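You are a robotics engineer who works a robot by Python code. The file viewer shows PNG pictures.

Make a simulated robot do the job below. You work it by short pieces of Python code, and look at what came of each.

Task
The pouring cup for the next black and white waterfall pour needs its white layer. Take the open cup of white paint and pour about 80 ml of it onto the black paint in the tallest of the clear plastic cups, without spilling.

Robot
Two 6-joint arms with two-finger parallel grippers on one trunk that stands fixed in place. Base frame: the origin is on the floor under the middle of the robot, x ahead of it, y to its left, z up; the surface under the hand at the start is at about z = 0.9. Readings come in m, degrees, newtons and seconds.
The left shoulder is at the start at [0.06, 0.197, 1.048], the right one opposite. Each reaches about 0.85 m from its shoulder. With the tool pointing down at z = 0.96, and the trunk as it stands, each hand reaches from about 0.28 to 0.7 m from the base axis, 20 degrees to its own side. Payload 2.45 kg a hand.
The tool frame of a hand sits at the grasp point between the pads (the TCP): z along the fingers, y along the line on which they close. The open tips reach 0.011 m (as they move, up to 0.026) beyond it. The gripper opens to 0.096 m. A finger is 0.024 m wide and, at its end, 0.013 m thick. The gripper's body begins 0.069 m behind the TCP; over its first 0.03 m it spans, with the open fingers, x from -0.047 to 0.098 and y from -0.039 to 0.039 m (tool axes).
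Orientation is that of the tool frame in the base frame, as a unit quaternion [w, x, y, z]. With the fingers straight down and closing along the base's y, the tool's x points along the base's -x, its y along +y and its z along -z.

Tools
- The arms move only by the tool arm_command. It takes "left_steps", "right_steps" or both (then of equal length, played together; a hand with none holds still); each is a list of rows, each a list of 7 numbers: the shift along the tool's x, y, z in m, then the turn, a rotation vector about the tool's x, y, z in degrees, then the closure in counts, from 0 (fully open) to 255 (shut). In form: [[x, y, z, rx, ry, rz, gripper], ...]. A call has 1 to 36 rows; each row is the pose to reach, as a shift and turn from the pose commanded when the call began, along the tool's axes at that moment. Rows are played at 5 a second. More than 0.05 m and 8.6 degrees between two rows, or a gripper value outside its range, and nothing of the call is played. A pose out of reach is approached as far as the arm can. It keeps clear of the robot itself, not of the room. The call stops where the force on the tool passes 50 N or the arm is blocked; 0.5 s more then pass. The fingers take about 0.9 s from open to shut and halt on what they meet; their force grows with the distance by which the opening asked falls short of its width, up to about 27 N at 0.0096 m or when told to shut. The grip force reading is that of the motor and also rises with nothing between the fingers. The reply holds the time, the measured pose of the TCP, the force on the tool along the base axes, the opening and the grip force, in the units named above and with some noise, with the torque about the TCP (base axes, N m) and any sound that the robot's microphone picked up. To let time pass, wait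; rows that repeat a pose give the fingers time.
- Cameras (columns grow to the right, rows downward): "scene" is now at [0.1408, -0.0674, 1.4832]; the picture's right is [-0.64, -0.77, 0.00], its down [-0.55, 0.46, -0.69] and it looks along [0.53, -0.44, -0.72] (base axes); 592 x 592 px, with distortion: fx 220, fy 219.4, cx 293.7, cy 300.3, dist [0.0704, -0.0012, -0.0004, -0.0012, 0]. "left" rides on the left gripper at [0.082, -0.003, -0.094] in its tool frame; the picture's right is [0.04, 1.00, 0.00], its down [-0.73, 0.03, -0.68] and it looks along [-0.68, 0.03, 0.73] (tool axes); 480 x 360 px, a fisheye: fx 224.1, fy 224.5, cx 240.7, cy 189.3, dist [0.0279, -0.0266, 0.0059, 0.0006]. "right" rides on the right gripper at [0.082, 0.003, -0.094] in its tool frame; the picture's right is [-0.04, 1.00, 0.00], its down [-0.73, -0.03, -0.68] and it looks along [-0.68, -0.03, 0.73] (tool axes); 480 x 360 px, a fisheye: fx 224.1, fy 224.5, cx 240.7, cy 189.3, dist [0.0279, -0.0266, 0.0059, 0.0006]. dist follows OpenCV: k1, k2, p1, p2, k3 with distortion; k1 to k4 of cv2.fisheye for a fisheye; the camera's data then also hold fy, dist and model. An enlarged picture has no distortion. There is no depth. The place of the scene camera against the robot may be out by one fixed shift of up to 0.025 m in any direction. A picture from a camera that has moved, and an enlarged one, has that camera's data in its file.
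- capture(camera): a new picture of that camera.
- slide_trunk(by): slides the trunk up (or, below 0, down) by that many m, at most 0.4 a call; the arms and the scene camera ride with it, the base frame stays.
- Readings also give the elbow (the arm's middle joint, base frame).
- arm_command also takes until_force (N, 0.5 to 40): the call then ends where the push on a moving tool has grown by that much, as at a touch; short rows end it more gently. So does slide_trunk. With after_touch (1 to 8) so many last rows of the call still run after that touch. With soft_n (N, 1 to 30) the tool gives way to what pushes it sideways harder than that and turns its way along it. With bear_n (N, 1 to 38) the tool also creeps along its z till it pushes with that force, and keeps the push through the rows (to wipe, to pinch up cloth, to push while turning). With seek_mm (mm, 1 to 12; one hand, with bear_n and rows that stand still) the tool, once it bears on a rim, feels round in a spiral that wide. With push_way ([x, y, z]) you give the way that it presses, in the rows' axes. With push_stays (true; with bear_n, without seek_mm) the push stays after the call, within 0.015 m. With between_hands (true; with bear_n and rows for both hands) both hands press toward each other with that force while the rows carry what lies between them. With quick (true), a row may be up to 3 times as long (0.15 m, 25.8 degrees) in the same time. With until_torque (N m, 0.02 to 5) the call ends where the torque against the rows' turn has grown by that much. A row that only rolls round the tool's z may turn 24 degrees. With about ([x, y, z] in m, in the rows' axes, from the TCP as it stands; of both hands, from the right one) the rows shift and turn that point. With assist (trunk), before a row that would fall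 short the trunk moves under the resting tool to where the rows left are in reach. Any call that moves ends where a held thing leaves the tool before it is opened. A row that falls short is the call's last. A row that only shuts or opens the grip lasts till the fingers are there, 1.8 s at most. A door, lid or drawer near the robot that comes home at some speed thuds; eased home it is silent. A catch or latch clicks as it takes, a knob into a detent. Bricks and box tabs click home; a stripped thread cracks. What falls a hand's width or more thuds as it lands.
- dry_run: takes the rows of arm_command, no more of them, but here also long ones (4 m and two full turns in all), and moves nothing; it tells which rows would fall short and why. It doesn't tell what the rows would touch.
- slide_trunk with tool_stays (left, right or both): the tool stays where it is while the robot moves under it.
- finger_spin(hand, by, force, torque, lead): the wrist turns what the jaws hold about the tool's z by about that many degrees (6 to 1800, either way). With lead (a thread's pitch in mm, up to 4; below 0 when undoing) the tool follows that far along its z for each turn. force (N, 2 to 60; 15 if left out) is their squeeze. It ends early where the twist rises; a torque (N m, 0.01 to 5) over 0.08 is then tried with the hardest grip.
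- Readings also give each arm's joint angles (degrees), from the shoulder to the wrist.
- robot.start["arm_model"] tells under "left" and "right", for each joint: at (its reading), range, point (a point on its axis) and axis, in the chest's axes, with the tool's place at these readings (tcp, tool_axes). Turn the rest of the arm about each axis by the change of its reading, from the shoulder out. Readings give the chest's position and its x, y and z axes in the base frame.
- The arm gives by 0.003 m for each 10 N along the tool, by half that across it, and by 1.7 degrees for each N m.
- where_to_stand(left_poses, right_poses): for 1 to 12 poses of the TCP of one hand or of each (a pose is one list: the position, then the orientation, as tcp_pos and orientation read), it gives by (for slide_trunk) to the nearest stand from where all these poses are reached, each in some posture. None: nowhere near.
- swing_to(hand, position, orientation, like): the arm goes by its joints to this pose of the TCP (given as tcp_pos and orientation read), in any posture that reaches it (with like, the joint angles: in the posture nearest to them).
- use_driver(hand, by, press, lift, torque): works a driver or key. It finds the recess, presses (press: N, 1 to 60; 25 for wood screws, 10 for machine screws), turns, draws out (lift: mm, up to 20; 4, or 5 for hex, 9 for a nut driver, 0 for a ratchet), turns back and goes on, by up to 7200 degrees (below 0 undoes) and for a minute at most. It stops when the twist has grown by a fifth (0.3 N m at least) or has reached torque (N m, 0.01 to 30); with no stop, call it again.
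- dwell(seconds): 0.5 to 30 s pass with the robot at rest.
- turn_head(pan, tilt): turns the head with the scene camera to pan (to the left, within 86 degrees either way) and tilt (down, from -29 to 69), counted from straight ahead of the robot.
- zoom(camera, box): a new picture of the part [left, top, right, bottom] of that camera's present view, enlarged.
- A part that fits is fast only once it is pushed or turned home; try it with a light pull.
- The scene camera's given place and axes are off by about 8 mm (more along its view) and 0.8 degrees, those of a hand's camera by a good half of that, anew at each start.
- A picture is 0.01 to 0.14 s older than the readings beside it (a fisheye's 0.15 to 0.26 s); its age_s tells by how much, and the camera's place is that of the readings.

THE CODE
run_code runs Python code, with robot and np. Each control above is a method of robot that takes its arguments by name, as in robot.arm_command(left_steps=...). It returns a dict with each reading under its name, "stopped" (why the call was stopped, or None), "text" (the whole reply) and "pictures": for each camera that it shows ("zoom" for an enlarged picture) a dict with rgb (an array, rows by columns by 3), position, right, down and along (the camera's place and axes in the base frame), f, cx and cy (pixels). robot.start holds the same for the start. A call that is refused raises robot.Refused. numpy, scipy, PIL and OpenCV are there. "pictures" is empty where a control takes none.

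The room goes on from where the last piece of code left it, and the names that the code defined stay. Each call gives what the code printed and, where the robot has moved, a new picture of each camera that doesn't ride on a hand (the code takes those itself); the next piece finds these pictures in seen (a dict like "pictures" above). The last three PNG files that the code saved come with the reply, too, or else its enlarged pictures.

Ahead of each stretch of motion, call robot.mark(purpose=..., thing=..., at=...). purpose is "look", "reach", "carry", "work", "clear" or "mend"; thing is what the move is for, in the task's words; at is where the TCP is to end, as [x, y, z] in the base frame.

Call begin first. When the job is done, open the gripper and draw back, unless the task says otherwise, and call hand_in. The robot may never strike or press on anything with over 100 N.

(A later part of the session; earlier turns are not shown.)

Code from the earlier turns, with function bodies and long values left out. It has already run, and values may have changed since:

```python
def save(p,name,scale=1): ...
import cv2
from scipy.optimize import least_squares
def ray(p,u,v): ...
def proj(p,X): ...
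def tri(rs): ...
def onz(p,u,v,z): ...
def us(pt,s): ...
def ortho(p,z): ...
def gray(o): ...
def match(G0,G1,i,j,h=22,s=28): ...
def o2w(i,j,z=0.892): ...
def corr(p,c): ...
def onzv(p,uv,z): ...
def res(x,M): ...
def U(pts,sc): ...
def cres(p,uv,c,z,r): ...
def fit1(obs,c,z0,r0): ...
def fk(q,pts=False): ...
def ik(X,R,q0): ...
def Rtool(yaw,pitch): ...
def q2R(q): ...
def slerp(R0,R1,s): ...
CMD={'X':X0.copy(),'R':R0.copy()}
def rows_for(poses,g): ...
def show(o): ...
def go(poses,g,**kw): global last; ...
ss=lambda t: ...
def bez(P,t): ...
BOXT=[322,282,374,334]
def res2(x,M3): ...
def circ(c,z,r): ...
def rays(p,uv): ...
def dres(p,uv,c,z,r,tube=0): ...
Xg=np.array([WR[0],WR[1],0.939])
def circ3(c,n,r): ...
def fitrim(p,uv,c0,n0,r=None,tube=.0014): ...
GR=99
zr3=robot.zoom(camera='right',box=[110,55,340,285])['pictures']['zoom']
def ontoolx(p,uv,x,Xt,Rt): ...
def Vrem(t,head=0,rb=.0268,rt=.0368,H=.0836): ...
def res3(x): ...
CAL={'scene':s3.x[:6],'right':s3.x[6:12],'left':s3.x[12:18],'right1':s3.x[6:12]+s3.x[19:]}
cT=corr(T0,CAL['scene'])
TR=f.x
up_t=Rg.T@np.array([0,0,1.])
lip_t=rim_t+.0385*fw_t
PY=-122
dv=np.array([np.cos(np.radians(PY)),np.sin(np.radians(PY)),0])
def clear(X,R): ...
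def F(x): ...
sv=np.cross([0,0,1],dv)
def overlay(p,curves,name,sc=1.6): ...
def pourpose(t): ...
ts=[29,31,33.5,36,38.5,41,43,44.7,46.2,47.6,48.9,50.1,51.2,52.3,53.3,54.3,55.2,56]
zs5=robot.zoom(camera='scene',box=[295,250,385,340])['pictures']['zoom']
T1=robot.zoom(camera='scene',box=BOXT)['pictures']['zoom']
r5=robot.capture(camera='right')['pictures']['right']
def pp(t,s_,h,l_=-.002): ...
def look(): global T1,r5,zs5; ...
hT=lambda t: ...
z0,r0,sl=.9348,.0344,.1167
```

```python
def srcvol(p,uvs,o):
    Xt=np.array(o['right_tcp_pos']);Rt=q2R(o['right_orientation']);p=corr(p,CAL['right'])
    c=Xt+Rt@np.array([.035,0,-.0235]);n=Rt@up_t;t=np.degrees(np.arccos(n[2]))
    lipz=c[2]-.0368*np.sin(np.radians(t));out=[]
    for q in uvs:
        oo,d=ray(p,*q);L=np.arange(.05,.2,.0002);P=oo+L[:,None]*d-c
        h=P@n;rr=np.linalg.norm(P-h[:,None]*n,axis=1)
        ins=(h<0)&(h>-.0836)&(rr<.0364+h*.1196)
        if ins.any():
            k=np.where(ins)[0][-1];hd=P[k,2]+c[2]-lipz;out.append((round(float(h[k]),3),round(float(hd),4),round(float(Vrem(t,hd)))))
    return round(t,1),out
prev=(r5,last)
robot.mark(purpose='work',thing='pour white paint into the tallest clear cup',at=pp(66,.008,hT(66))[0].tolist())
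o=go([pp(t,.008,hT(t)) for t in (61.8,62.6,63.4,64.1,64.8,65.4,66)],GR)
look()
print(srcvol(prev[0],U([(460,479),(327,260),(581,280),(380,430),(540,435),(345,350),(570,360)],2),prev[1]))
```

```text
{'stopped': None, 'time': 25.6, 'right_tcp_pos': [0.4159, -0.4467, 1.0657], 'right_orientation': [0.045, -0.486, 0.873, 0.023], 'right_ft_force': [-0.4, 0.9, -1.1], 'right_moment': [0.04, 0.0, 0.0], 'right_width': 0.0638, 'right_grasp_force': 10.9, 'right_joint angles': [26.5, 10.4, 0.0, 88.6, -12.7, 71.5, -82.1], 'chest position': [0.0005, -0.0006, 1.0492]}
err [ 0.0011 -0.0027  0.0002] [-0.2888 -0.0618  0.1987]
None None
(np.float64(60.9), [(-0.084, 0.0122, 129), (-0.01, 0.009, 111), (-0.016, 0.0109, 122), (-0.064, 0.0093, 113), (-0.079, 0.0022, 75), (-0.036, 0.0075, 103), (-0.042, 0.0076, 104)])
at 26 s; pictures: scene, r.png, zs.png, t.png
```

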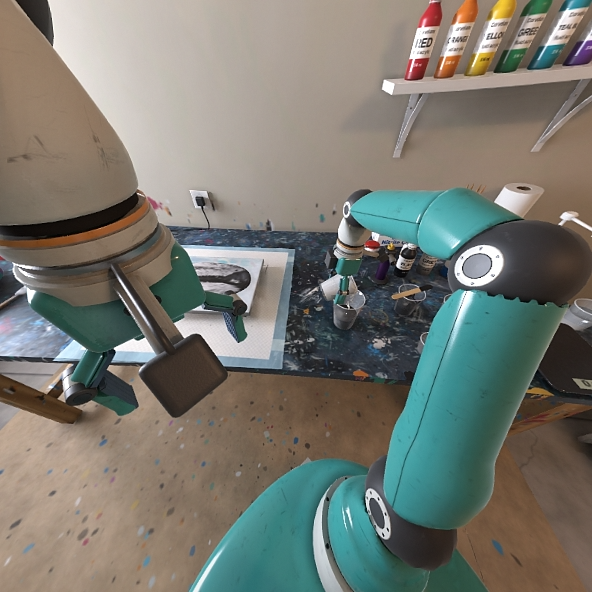

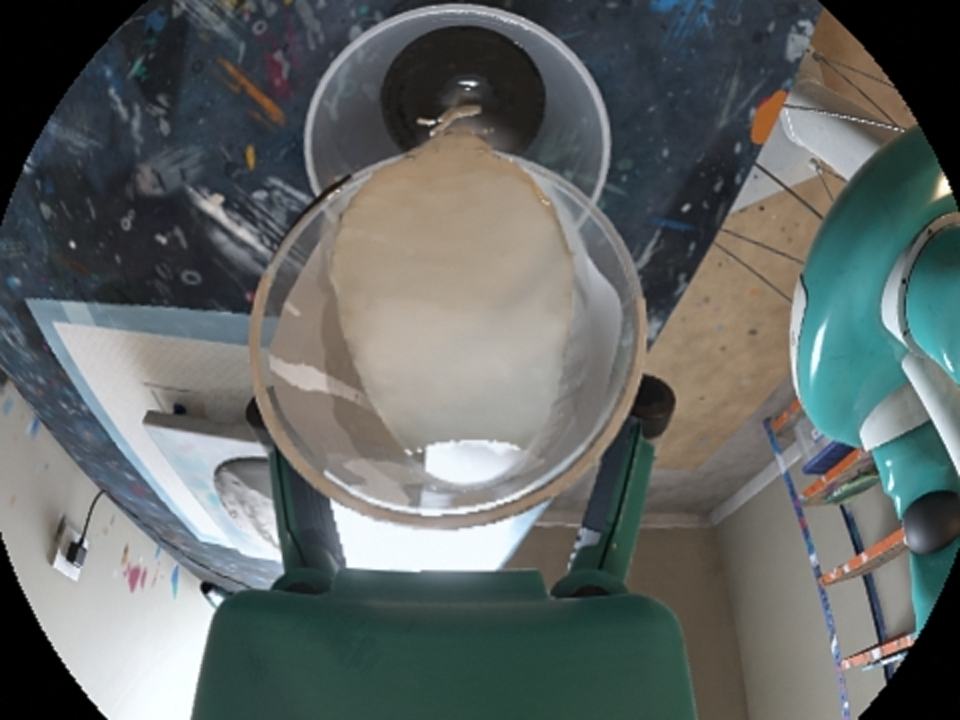

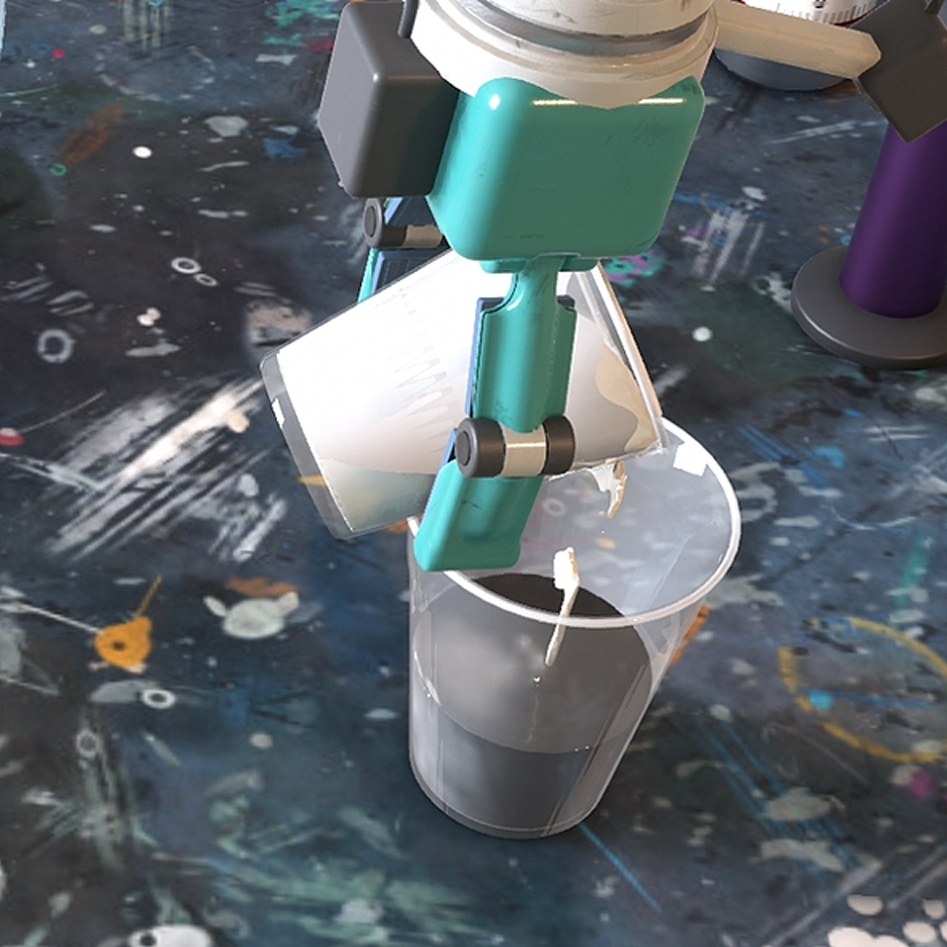

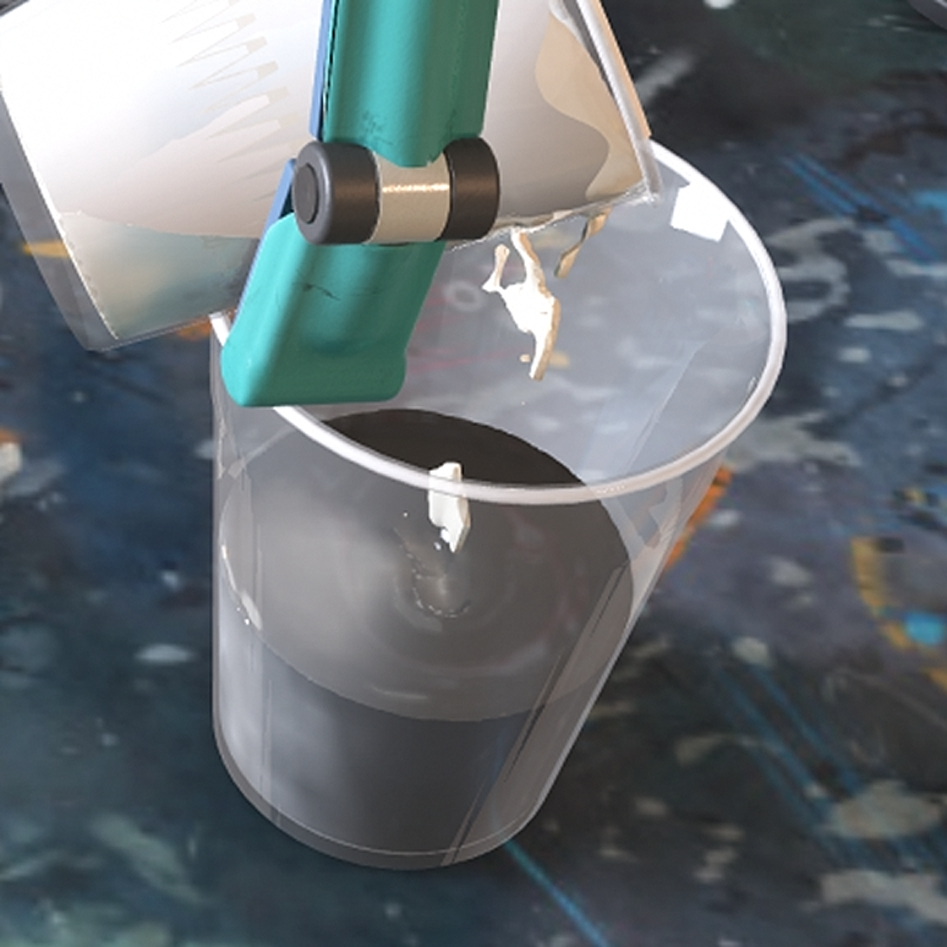

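```python
prev=(r5,last)
robot.mark(purpose='work',thing='pour white paint into the tallest clear cup',at=pp(68,.008,hT(68))[0].tolist())
o=go([pp(t,.008,hT(t)) for t in (66.5,67,67.5,68)],GR)
look()
print(srcvol(prev[0],U([(470,441),(331,255),(574,275),(370,400),(558,400),(345,340),(568,340)],2),prev[1]))
```

```text
{'stopped': None, 'time': 26.6, 'right_tcp_pos': [0.4172, -0.4451, 1.0653], 'right_orientation': [0.06, -0.485, 0.872, 0.033], 'right_ft_force': [-0.6, -0.5, -1.8], 'right_moment': [0.03, 0.02, -0.01], 'right_width': 0.0638, 'right_grasp_force': 10.7, 'right_joint angles': [27.7, 10.3, 0.0, 88.4, -10.3, 71.6, -84.1], 'chest position': [0.0005, -0.0005, 1.0492]}
err [ 0.0027 -0.0005 -0.0003] [-0.1455  0.0469  0.1624]
None None
(np.float64(65.8), [(-0.083, 0.0078, 82), (-0.01, 0.0086, 86), (-0.016, 0.0108, 98), (-0.06, 0.0086, 86), (-0.057, 0.0116, 102), (-0.035, 0.009, 88), (-0.037, 0.0095, 91)])
at 27 s; pictures: scene, r.png, zs.png, t.png
```

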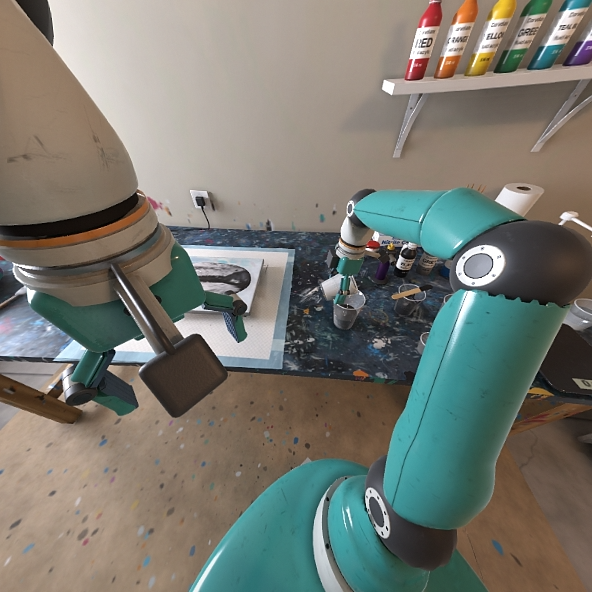

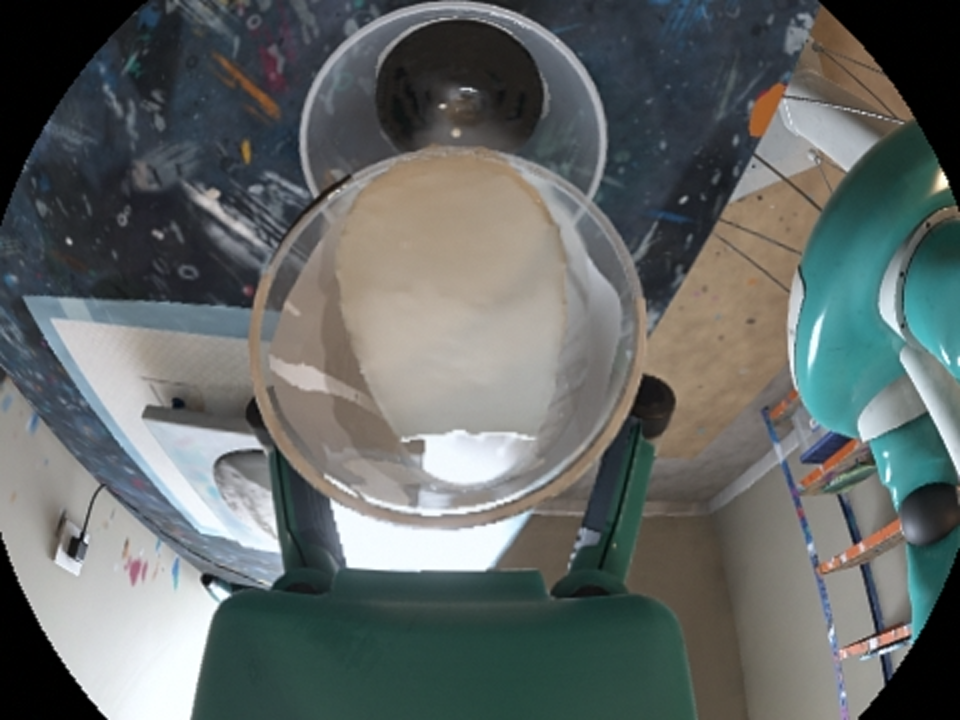

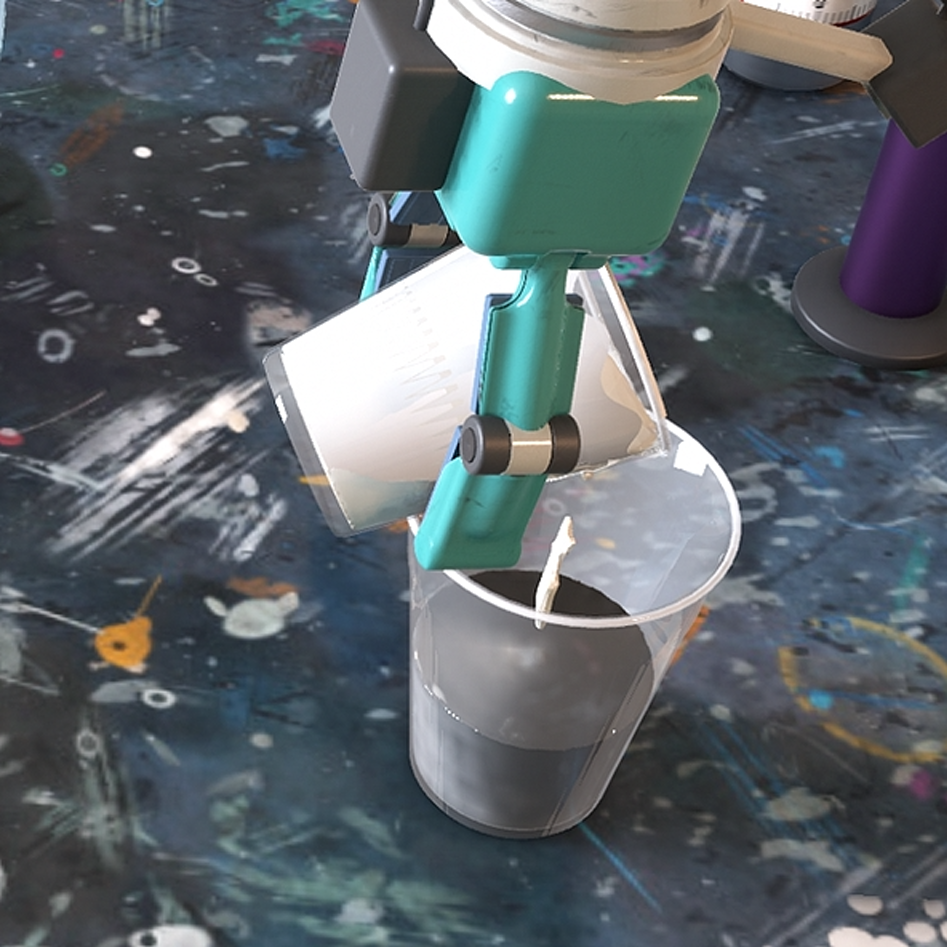

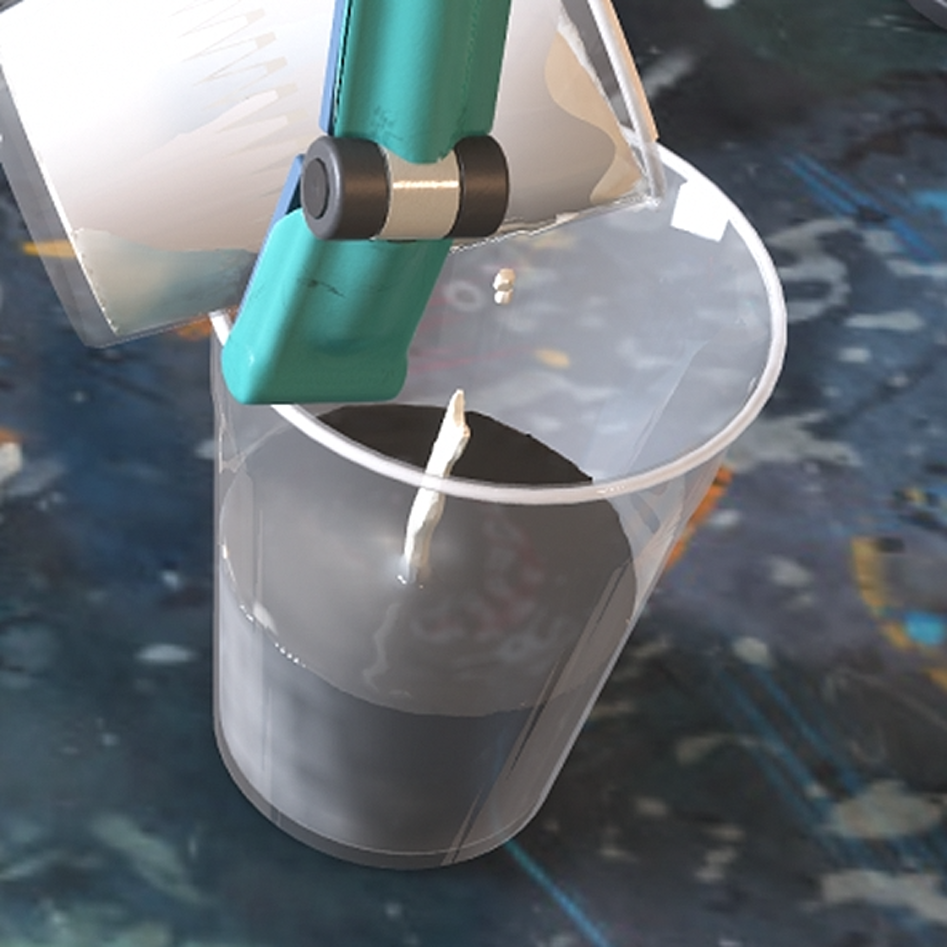

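```python
prev=(r5,last)
robot.mark(purpose='work',thing='pour white paint into the tallest clear cup',at=pp(70.5,.008,hT(70.5))[0].tolist())
o=go([pp(t,.008,hT(t)) for t in (68.6,69.2,69.7,70.1,70.5)],GR)
look()
print(srcvol(prev[0],U([(470,432),(337,255),(567,275),(372,400),(552,400),(350,340),(561,340)],2),prev[1]))
```

```text
{'stopped': None, 'time': 27.9, 'right_tcp_pos': [0.4135, -0.446, 1.0661], 'right_orientation': [0.079, -0.483, 0.871, 0.042], 'right_ft_force': [0.7, -0.2, -0.7], 'right_moment': [-0.01, -0.01, 0.0], 'right_width': 0.0638, 'right_grasp_force': 10.8, 'right_joint angles': [29.0, 9.7, 0.0, 88.7, -7.7, 71.2, -86.3], 'chest position': [0.0004, -0.0005, 1.0492]}
err [-0.0005 -0.0007 -0.0001] [-0.2949 -0.0286  0.0032]
None None
(np.float64(67.9), [(-0.083, 0.0084, 76), (-0.012, 0.0071, 70), (-0.016, 0.0111, 90), (-0.063, 0.0088, 78), (-0.06, 0.0126, 98), (-0.039, 0.0077, 73), (-0.038, 0.01, 84)])
at 28 s; pictures: scene, r.png, zs.png, t.png
```

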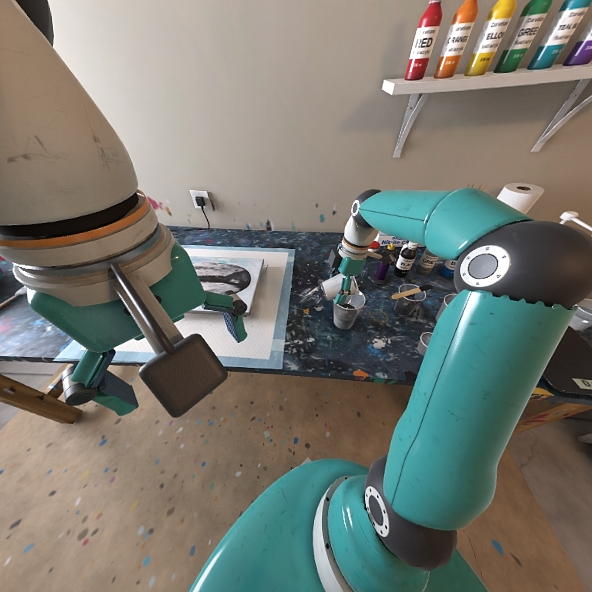

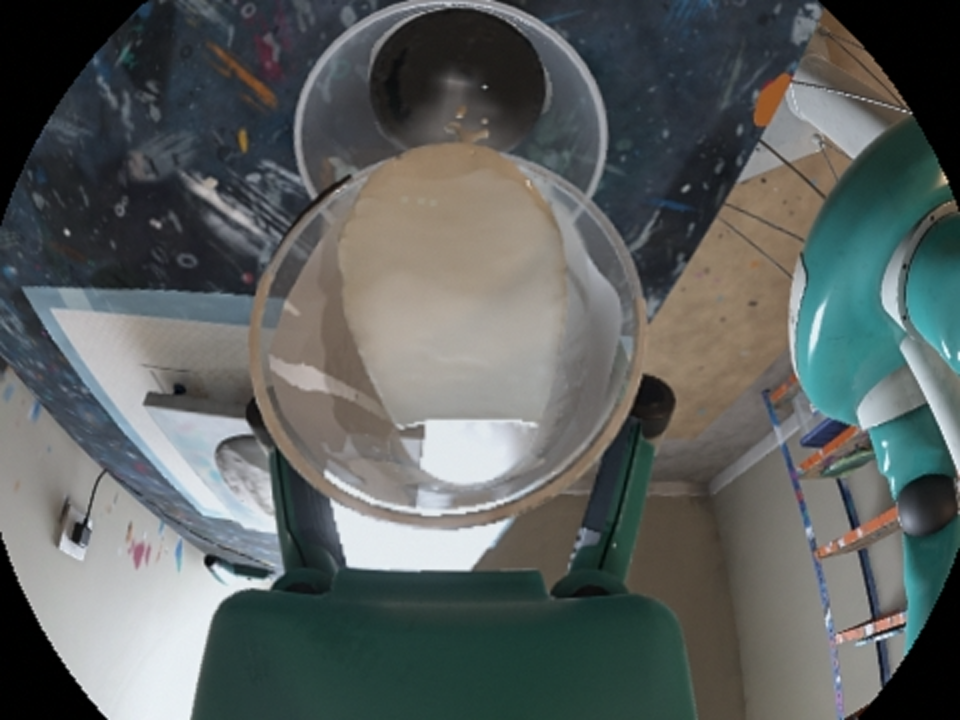

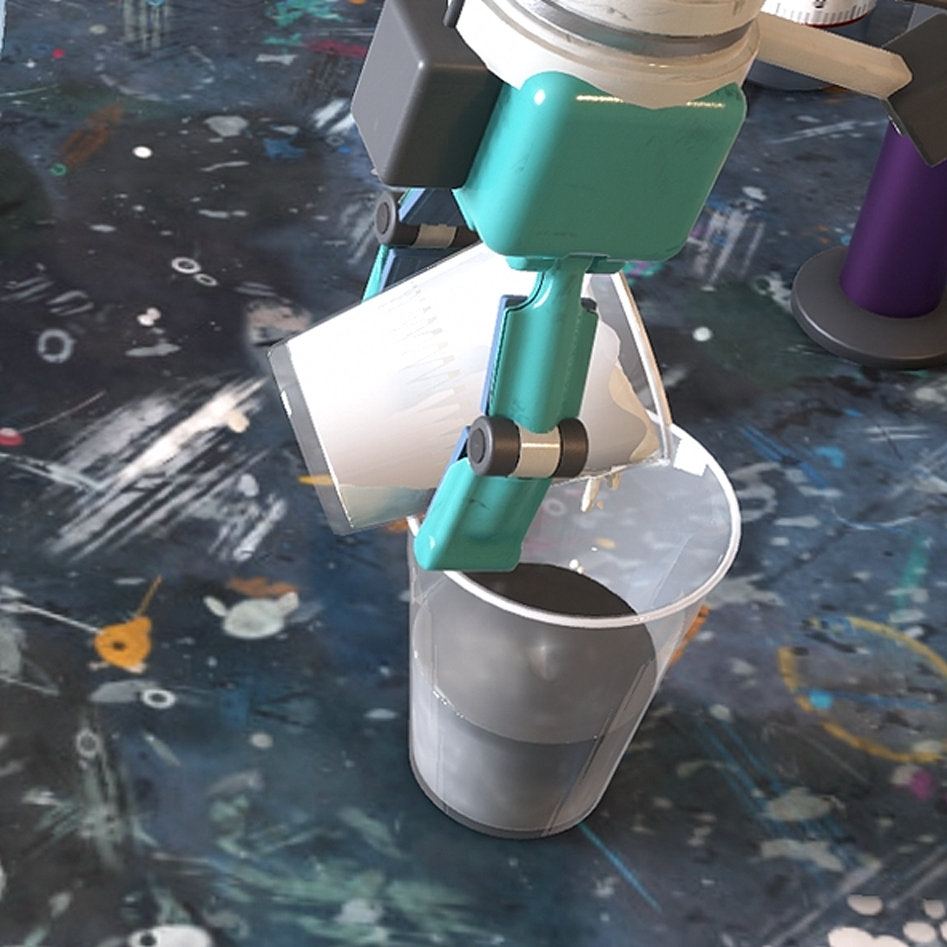

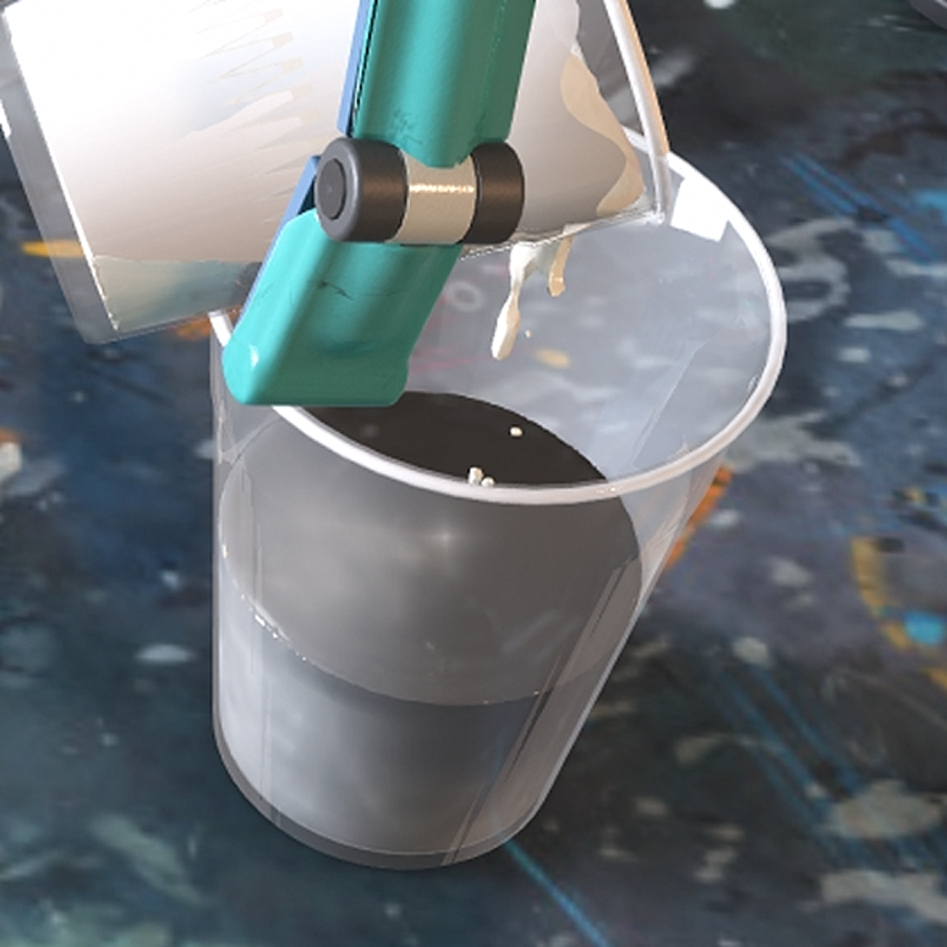

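```python
back=[(66,.008,.032),(60,.010,.039),(54,.015,.049),(48,.021,.061),(43,.026,.070),(40,.028,.074)]
robot.mark(purpose='work',thing='end the pour over the tallest clear cup',at=pp(*back[-1])[0].tolist())
o=go([pp(*b) for b in back],GR)
look()
```

```text
{'stopped': None, 'time': 29.5, 'right_tcp_pos': [0.4056, -0.4621, 1.0855], 'right_orientation': [-0.153, -0.478, 0.861, -0.083], 'right_ft_force': [0.0, -0.1, -0.7], 'right_moment': [-0.01, 0.01, -0.04], 'right_width': 0.0638, 'right_grasp_force': 10.0, 'right_joint angles': [15.1, 13.5, 0.0, 87.7, -38.8, 82.3, -64.7], 'chest position': [0.0006, -0.0006, 1.0492]}
err [ 0.0002 -0.003   0.0012] [0.0621 0.187  0.0415]
None None
at 30 s; pictures: scene, r.png, zs.png, t.png
```

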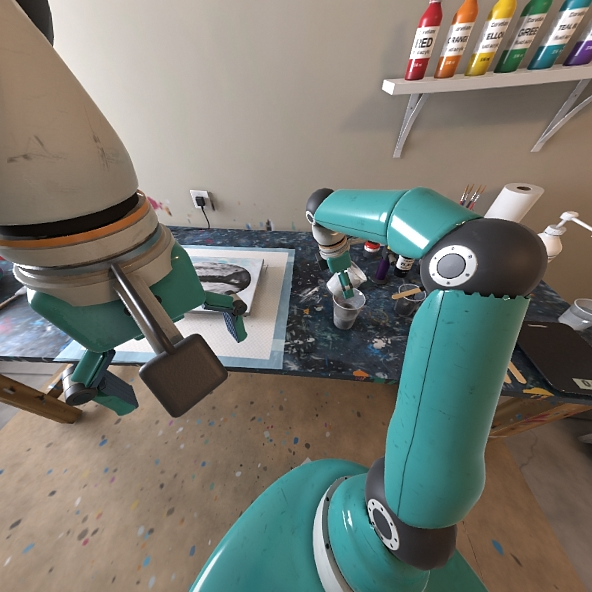

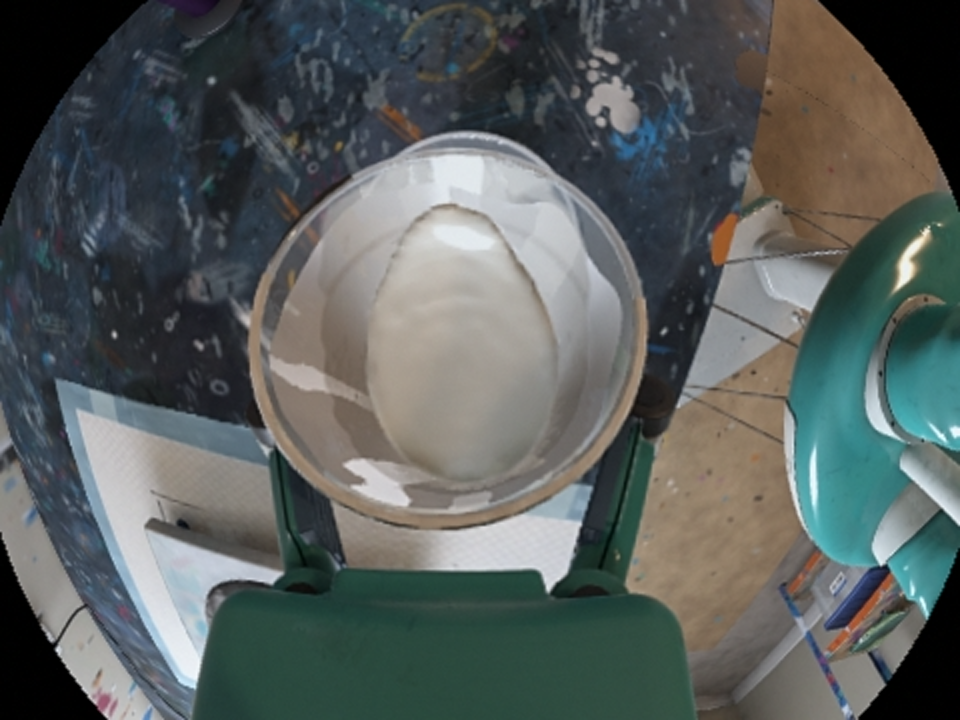

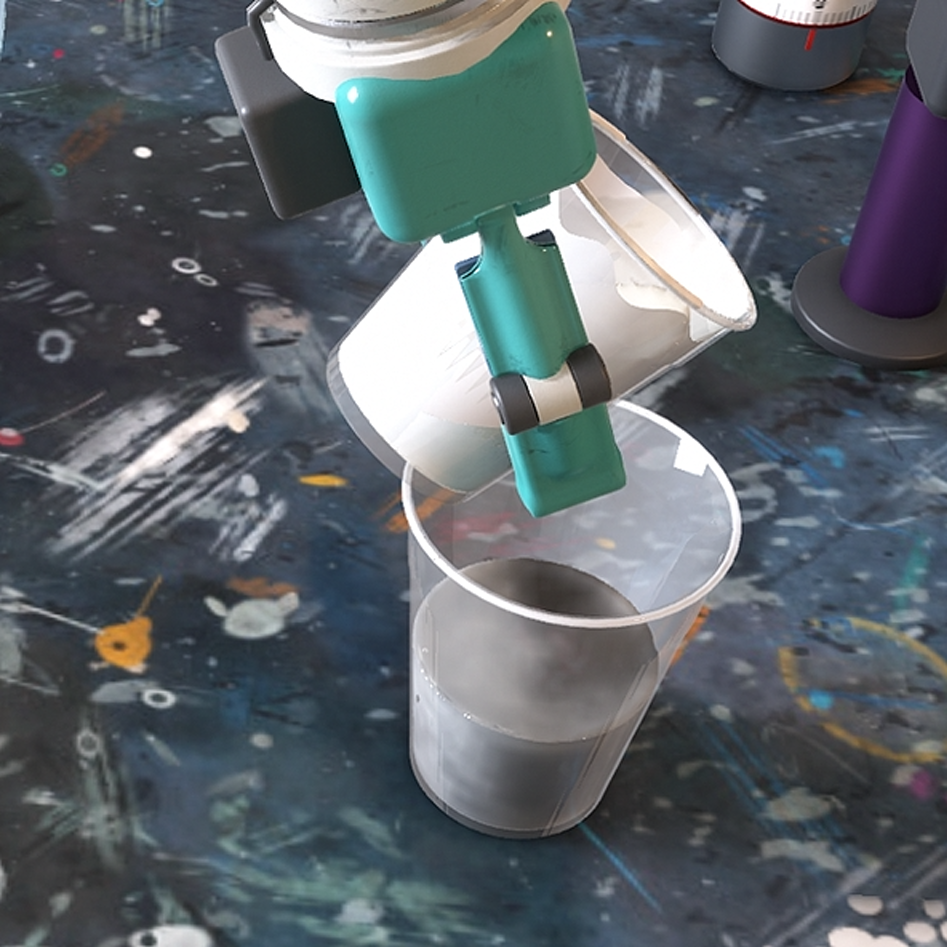

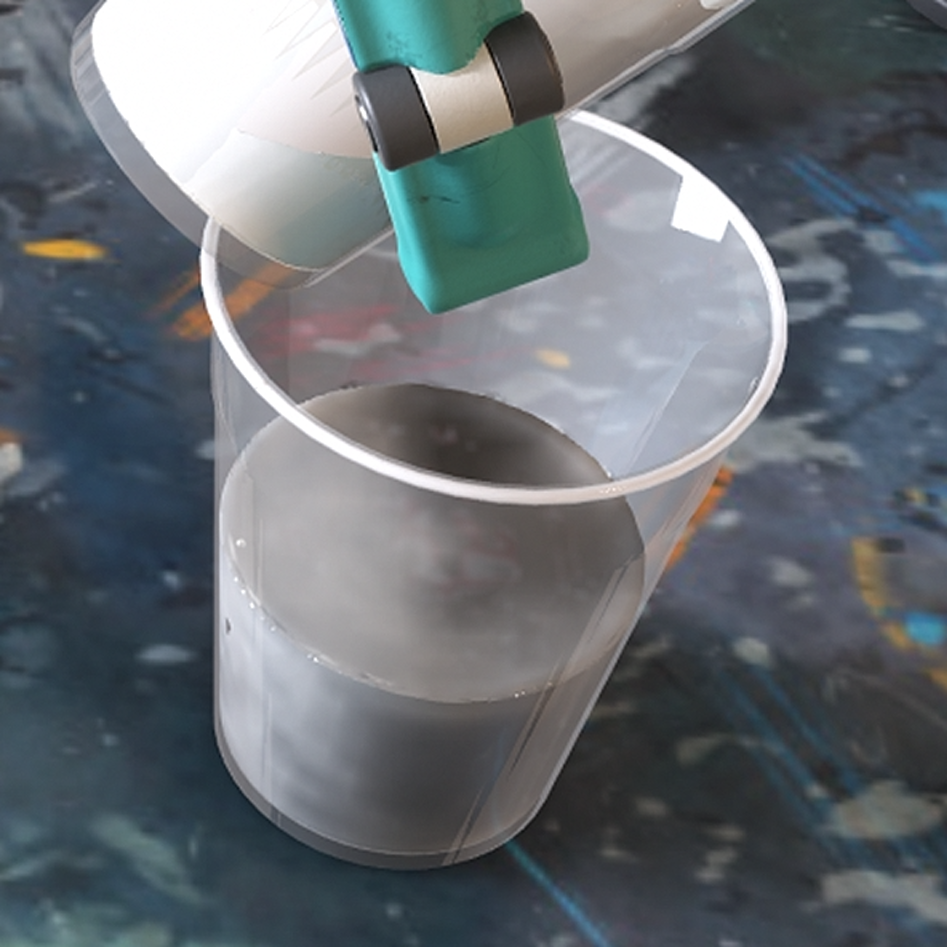

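```python
print(srcvol(r5,U([(450,204),(400,243),(376,300),(368,365),(385,435),(510,250),(543,310),(556,375),(540,440)],2),last))
Xa=CMD['X'].copy();N=30;poses=[]
for k in range(1,N+1):
    u=ss(k/N)
    x=bez([Xa,Xa-.06*dv+[0,0,.04],[.58,-.47,1.10],Xg+[0,0,.14],Xg+[0,0,.05],Xg],u)
    tilt=40*(1-ss(np.clip(k/N/.45,0,1)))
    poses.append((x,Rtool(PY+(-80-PY)*ss(np.clip((k/N-.05)/.7,0,1)),30+tilt)))
print([round(float(clear(*p_)),3) for p_ in poses]);print(np.array([p_[0] for p_ in poses]))
q=np.array(last['right_joint angles'])
for x,R in poses[::3]:
    q,e=ik(x,R,q);P=fk(q,True)[2];print(q.round(0),P[3],P[5])
print(robot.dry_run(right_steps=rows_for(poses,GR))['text'])
look()
```

```text
(np.float64(40.0), [(-0.014, -0.0092, 114), (-0.023, -0.0136, 96), (-0.037, -0.0189, 75), (-0.053, -0.0217, 65), (-0.065, -0.0188, 76), (-0.028, -0.0171, 82), (-0.045, -0.0238, 57), (-0.062, -0.0278, 44), (-0.08, -0.0302, 36)])
[0.014, 0.015, 0.016, 0.019, 0.022, 0.025, 0.029, 0.033, 0.037, 0.042, 0.049, 0.059, 0.069, 0.08, 0.091, 0.102, 0.114, 0.125, 0.136, 0.145, 0.148, 0.15, 0.152, 0.154, 0.155, 0.156, 0.157, 0.158, 0.159, 0.159]
[[ 0.4059 -0.4583  1.0849]
 [ 0.4076 -0.456   1.0867]
 [ 0.4106 -0.4529  1.0894]
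 [ 0.4154 -0.4494  1.0926]
 [ 0.4223 -0.4463  1.0958]
 [ 0.4314 -0.4445  1.0988]
 [ 0.4426 -0.4446  1.1012]
 [ 0.4559 -0.4472  1.1026]
 [ 0.4706 -0.4527  1.1029]
 [ 0.4863 -0.4612  1.1019]
 [ 0.5022 -0.4727  1.0995]
 [ 0.5178 -0.4868  1.0955]
 [ 0.5323 -0.5029  1.09  ]
 [ 0.5453 -0.5203  1.0829]
 [ 0.5565 -0.5381  1.0744]
 [ 0.5658 -0.5555  1.0644]
 [ 0.5731 -0.5716  1.0533]
 [ 0.5785 -0.5859  1.0412]
 [ 0.5824 -0.5979  1.0285]
 [ 0.5851 -0.6075  1.0154]
 [ 0.5867 -0.6146  1.0025]
 [ 0.5877 -0.6196  0.9901]
 [ 0.5882 -0.6229  0.9785]
 [ 0.5885 -0.6247  0.9682]
 [ 0.5886 -0.6257  0.9593]
 [ 0.5886 -0.6261  0.952 ]
 [ 0.5886 -0.6262  0.9463]
 [ 0.5886 -0.6263  0.9422]
 [ 0.5886 -0.6263  0.9398]
 [ 0.5886 -0.6263  0.939 ]]
[ 14.  14.   0.  88. -39.  83. -64.] [ 0.1696 -0.3326  1.336 ] [ 0.4473 -0.3921  1.2923]
[ 10.  16.   0.  87. -46.  88. -60.] [ 0.1871 -0.3243  1.3326] [ 0.4688 -0.3583  1.2874]
[  4.  23.   0.  84. -57.  94. -59.] [ 0.2215 -0.3098  1.321 ] [ 0.5039 -0.3124  1.2682]
[  3.  30.   0.  80. -70.  94. -61.] [ 0.2584 -0.3001  1.2997] [ 0.5381 -0.2912  1.2343]
[  6.  35.   0.  75. -80.  87. -67.] [ 0.2817 -0.3074  1.2762] [ 0.5591 -0.3132  1.2014]
[ 13.  39.   0.  71. -85.  75. -72.] [ 0.2908 -0.328   1.2554] [ 0.5644 -0.3636  1.1753]
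[ 18.  41.   0.  70. -89.  64. -74.] [ 0.295  -0.349   1.2354] [ 0.5595 -0.4074  1.1393]
[ 22.  44.   0.  70. -93.  58. -71.] [ 0.3003 -0.3628  1.2161] [ 0.5547 -0.4306  1.1009]
[ 24.  47.   0.  70. -96.  57. -68.] [ 0.3077 -0.3682  1.199 ] [ 0.5553 -0.4367  1.0701]
[ 24.  49.   0.  70. -97.  56. -66.] [ 0.3117 -0.3702  1.1899] [ 0.5554 -0.4373  1.0531]
every row is in reach
None None
at 33 s; pictures: scene, r.png, zs.png, t.png
```

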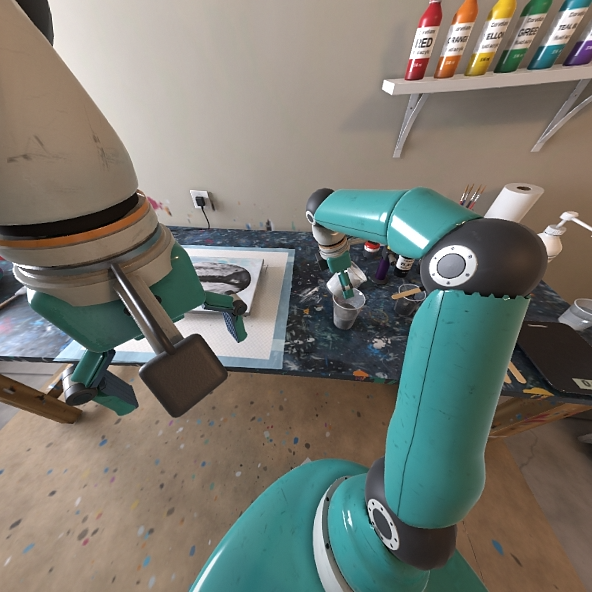

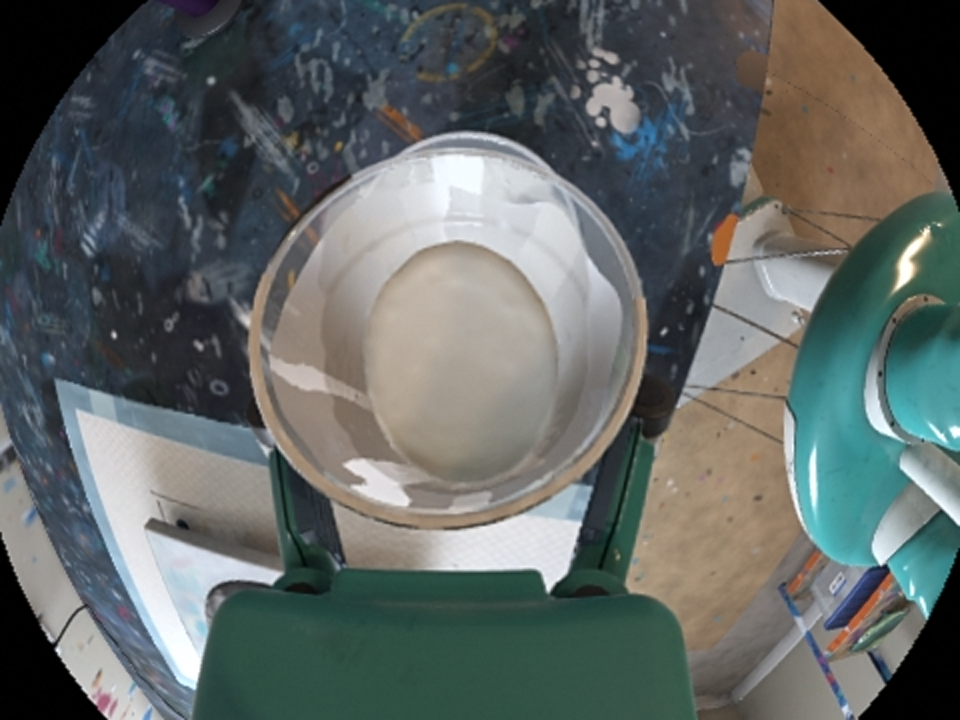

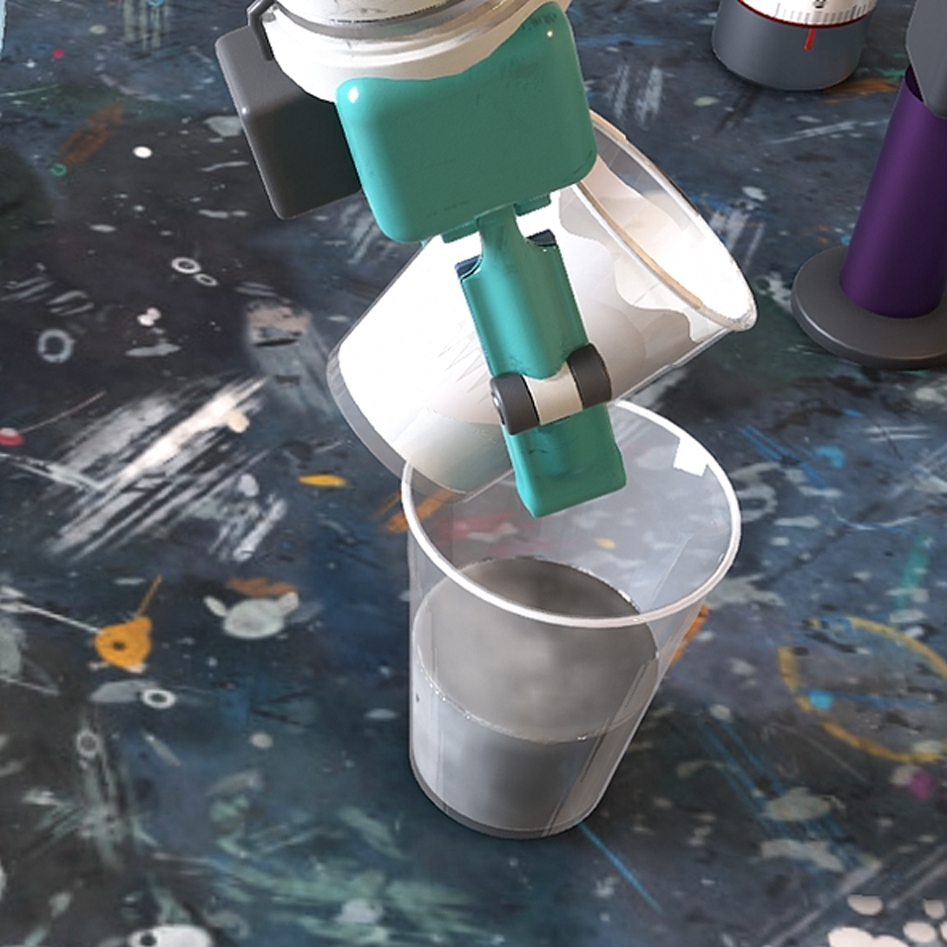

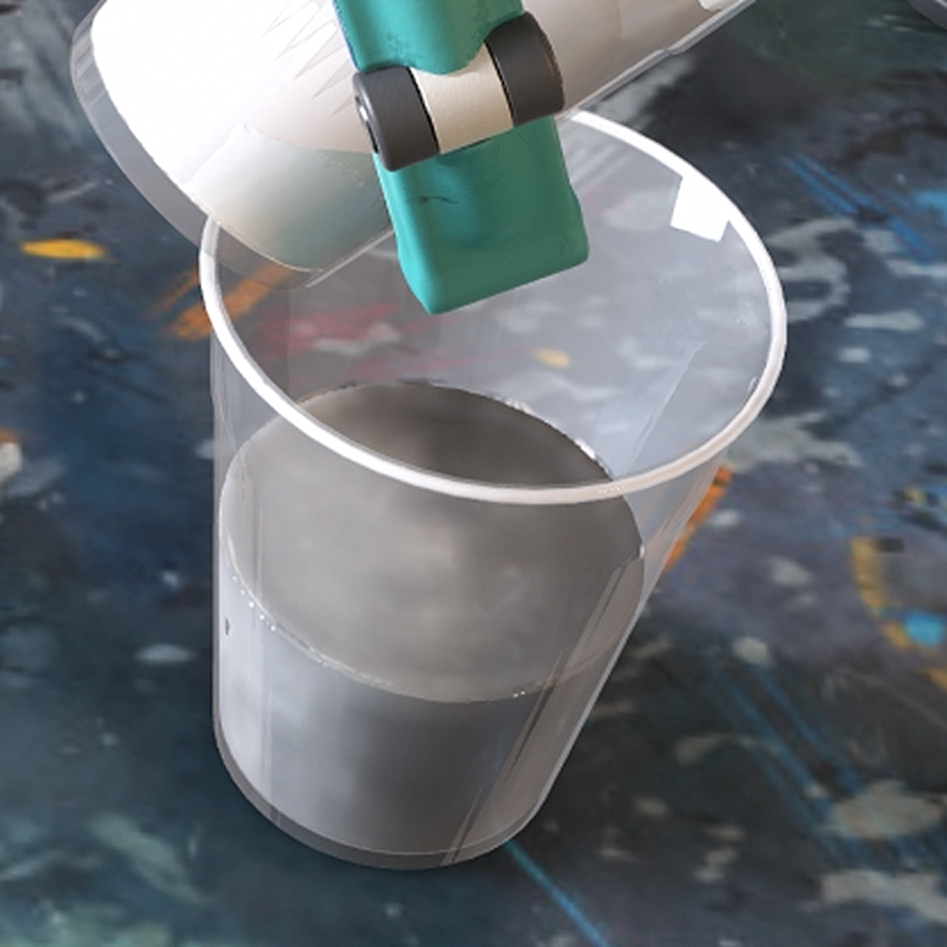

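```python
robot.mark(purpose='carry',thing='open cup of white paint',at=Xg.tolist())
o=go(poses,GR)
r6=robot.capture(camera='right')['pictures']['right']
zr6=robot.zoom(camera='right',box=[110,55,340,285])['pictures']['zoom']
save(r6,'r.png',2); save(zr6,'zr.png',2)
```

```text
{'stopped': None, 'time': 39.3, 'right_tcp_pos': [0.5886, -0.628, 0.9391], 'right_orientation': [0.323, 0.663, -0.556, 0.383], 'right_ft_force': [0.0, 0.2, 1.5], 'right_moment': [0.04, 0.08, 0.0], 'right_width': 0.0638, 'right_grasp_force': 11.1, 'right_joint angles': [24.6, 49.5, 0.0, 69.4, -97.4, 56.0, -65.4], 'chest position': [0.0005, -0.0003, 1.0493]}
err [-0.     -0.0017  0.0001] [-0.1654  0.1107 -0.0468]
at 39 s; pictures: scene, r.png, zr.png
```

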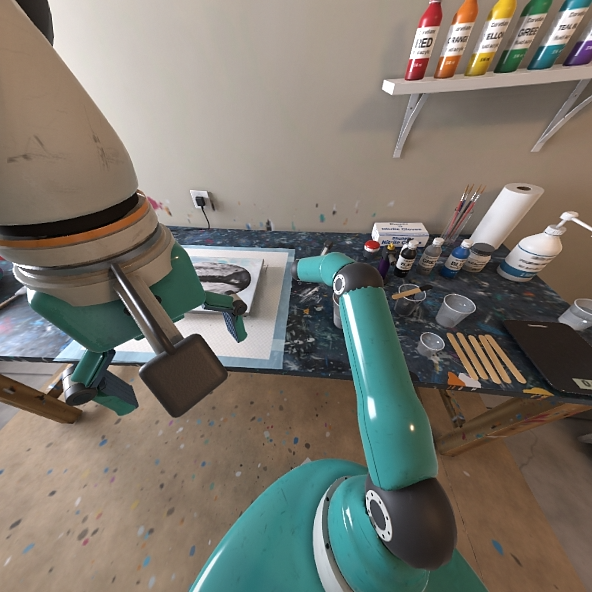

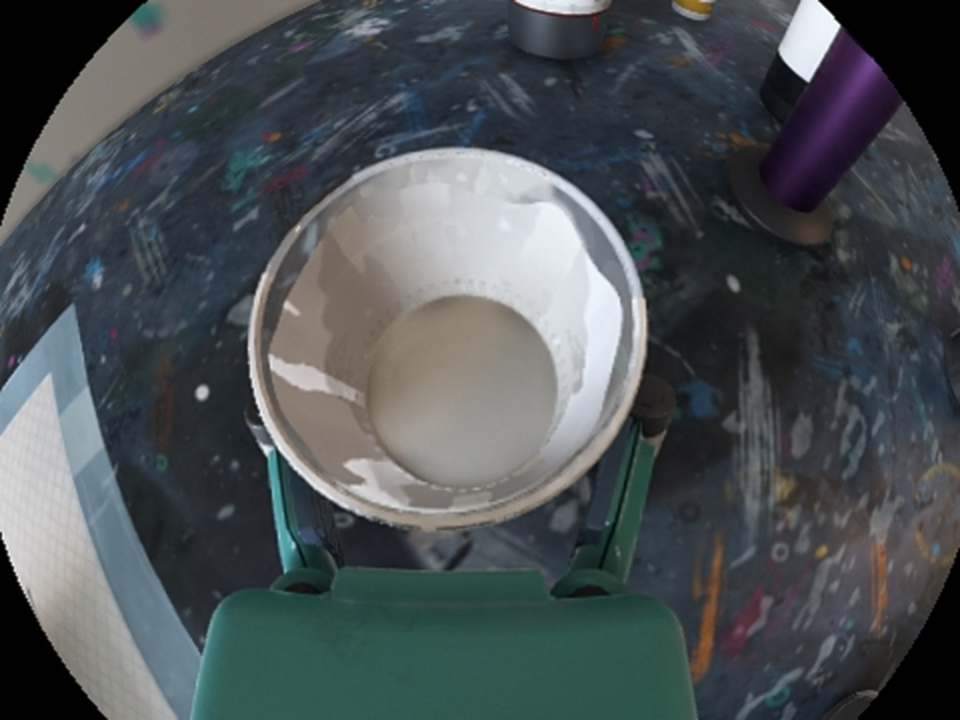

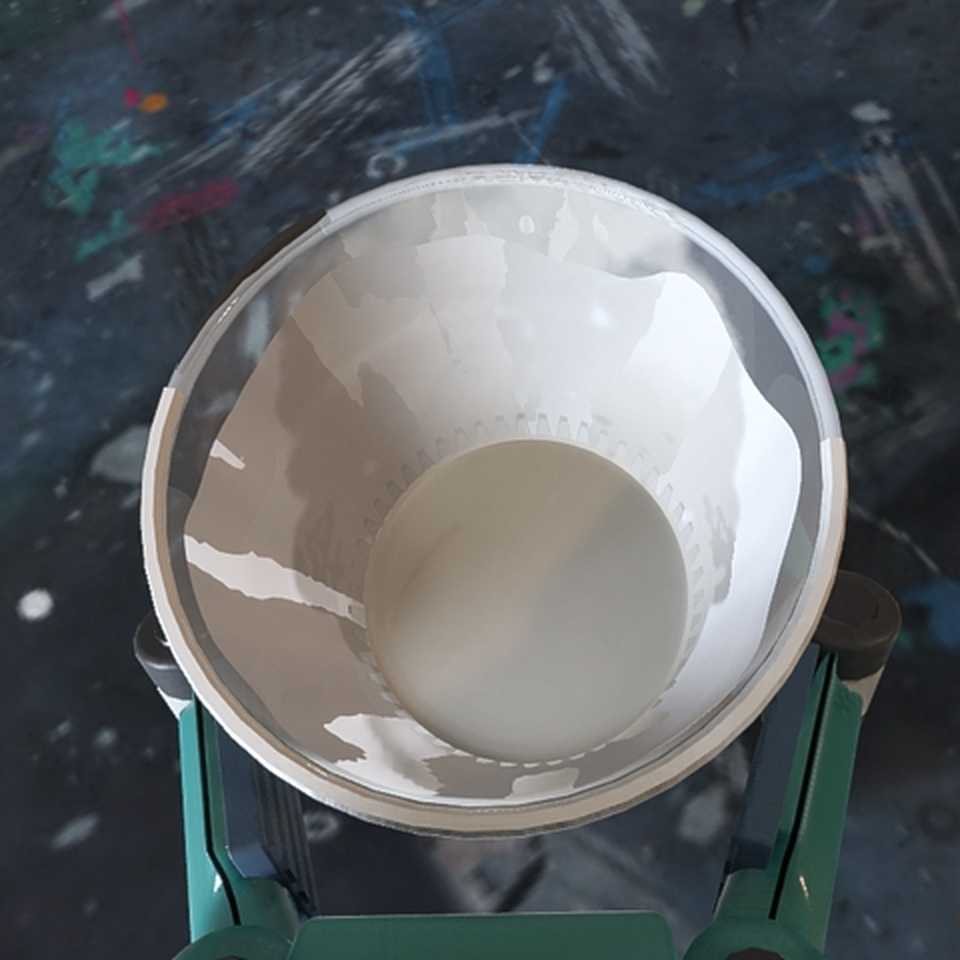

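```python
p=corr(zr6,CAL['right1']);pb=corr(zr3,CAL['right1'])
uv3=U([(297,570),(325,460),(403,378),(525,345),(637,380),(710,460),(736,555),(710,665),(627,748),(510,778),(403,750),(325,673)],2)
f0=least_squares(lambda x:cres(pb,uv3,x[:2],x[2],.0329),[.59,-.62,1.0]);d0=pb['position'][2]-f0.x[2]
uv6=U([(365,600),(388,515),(450,458),(530,439),(615,465),(668,520),(688,600),(665,680),(605,740),(525,761),(445,738),(388,680)],2)
zz=p['position'][2]-d0
f1=least_squares(lambda x:cres(p,uv6,x[:2],zz-x[2],.0329-.119*x[2]),[.59,-.62,.025]);dz=f1.x[2];ra,rb=.0333,.0333-.119*dz
print(f0.x,f1.x,np.pi*dz*(ra*ra+ra*rb+rb*rb)/3*1e6)
```

```text
[ 0.5906 -0.6249  1.0049] [ 0.5901 -0.6248  0.0263] 83.18701104905065
at 39 s; pictures: none, as the robot has not moved
```

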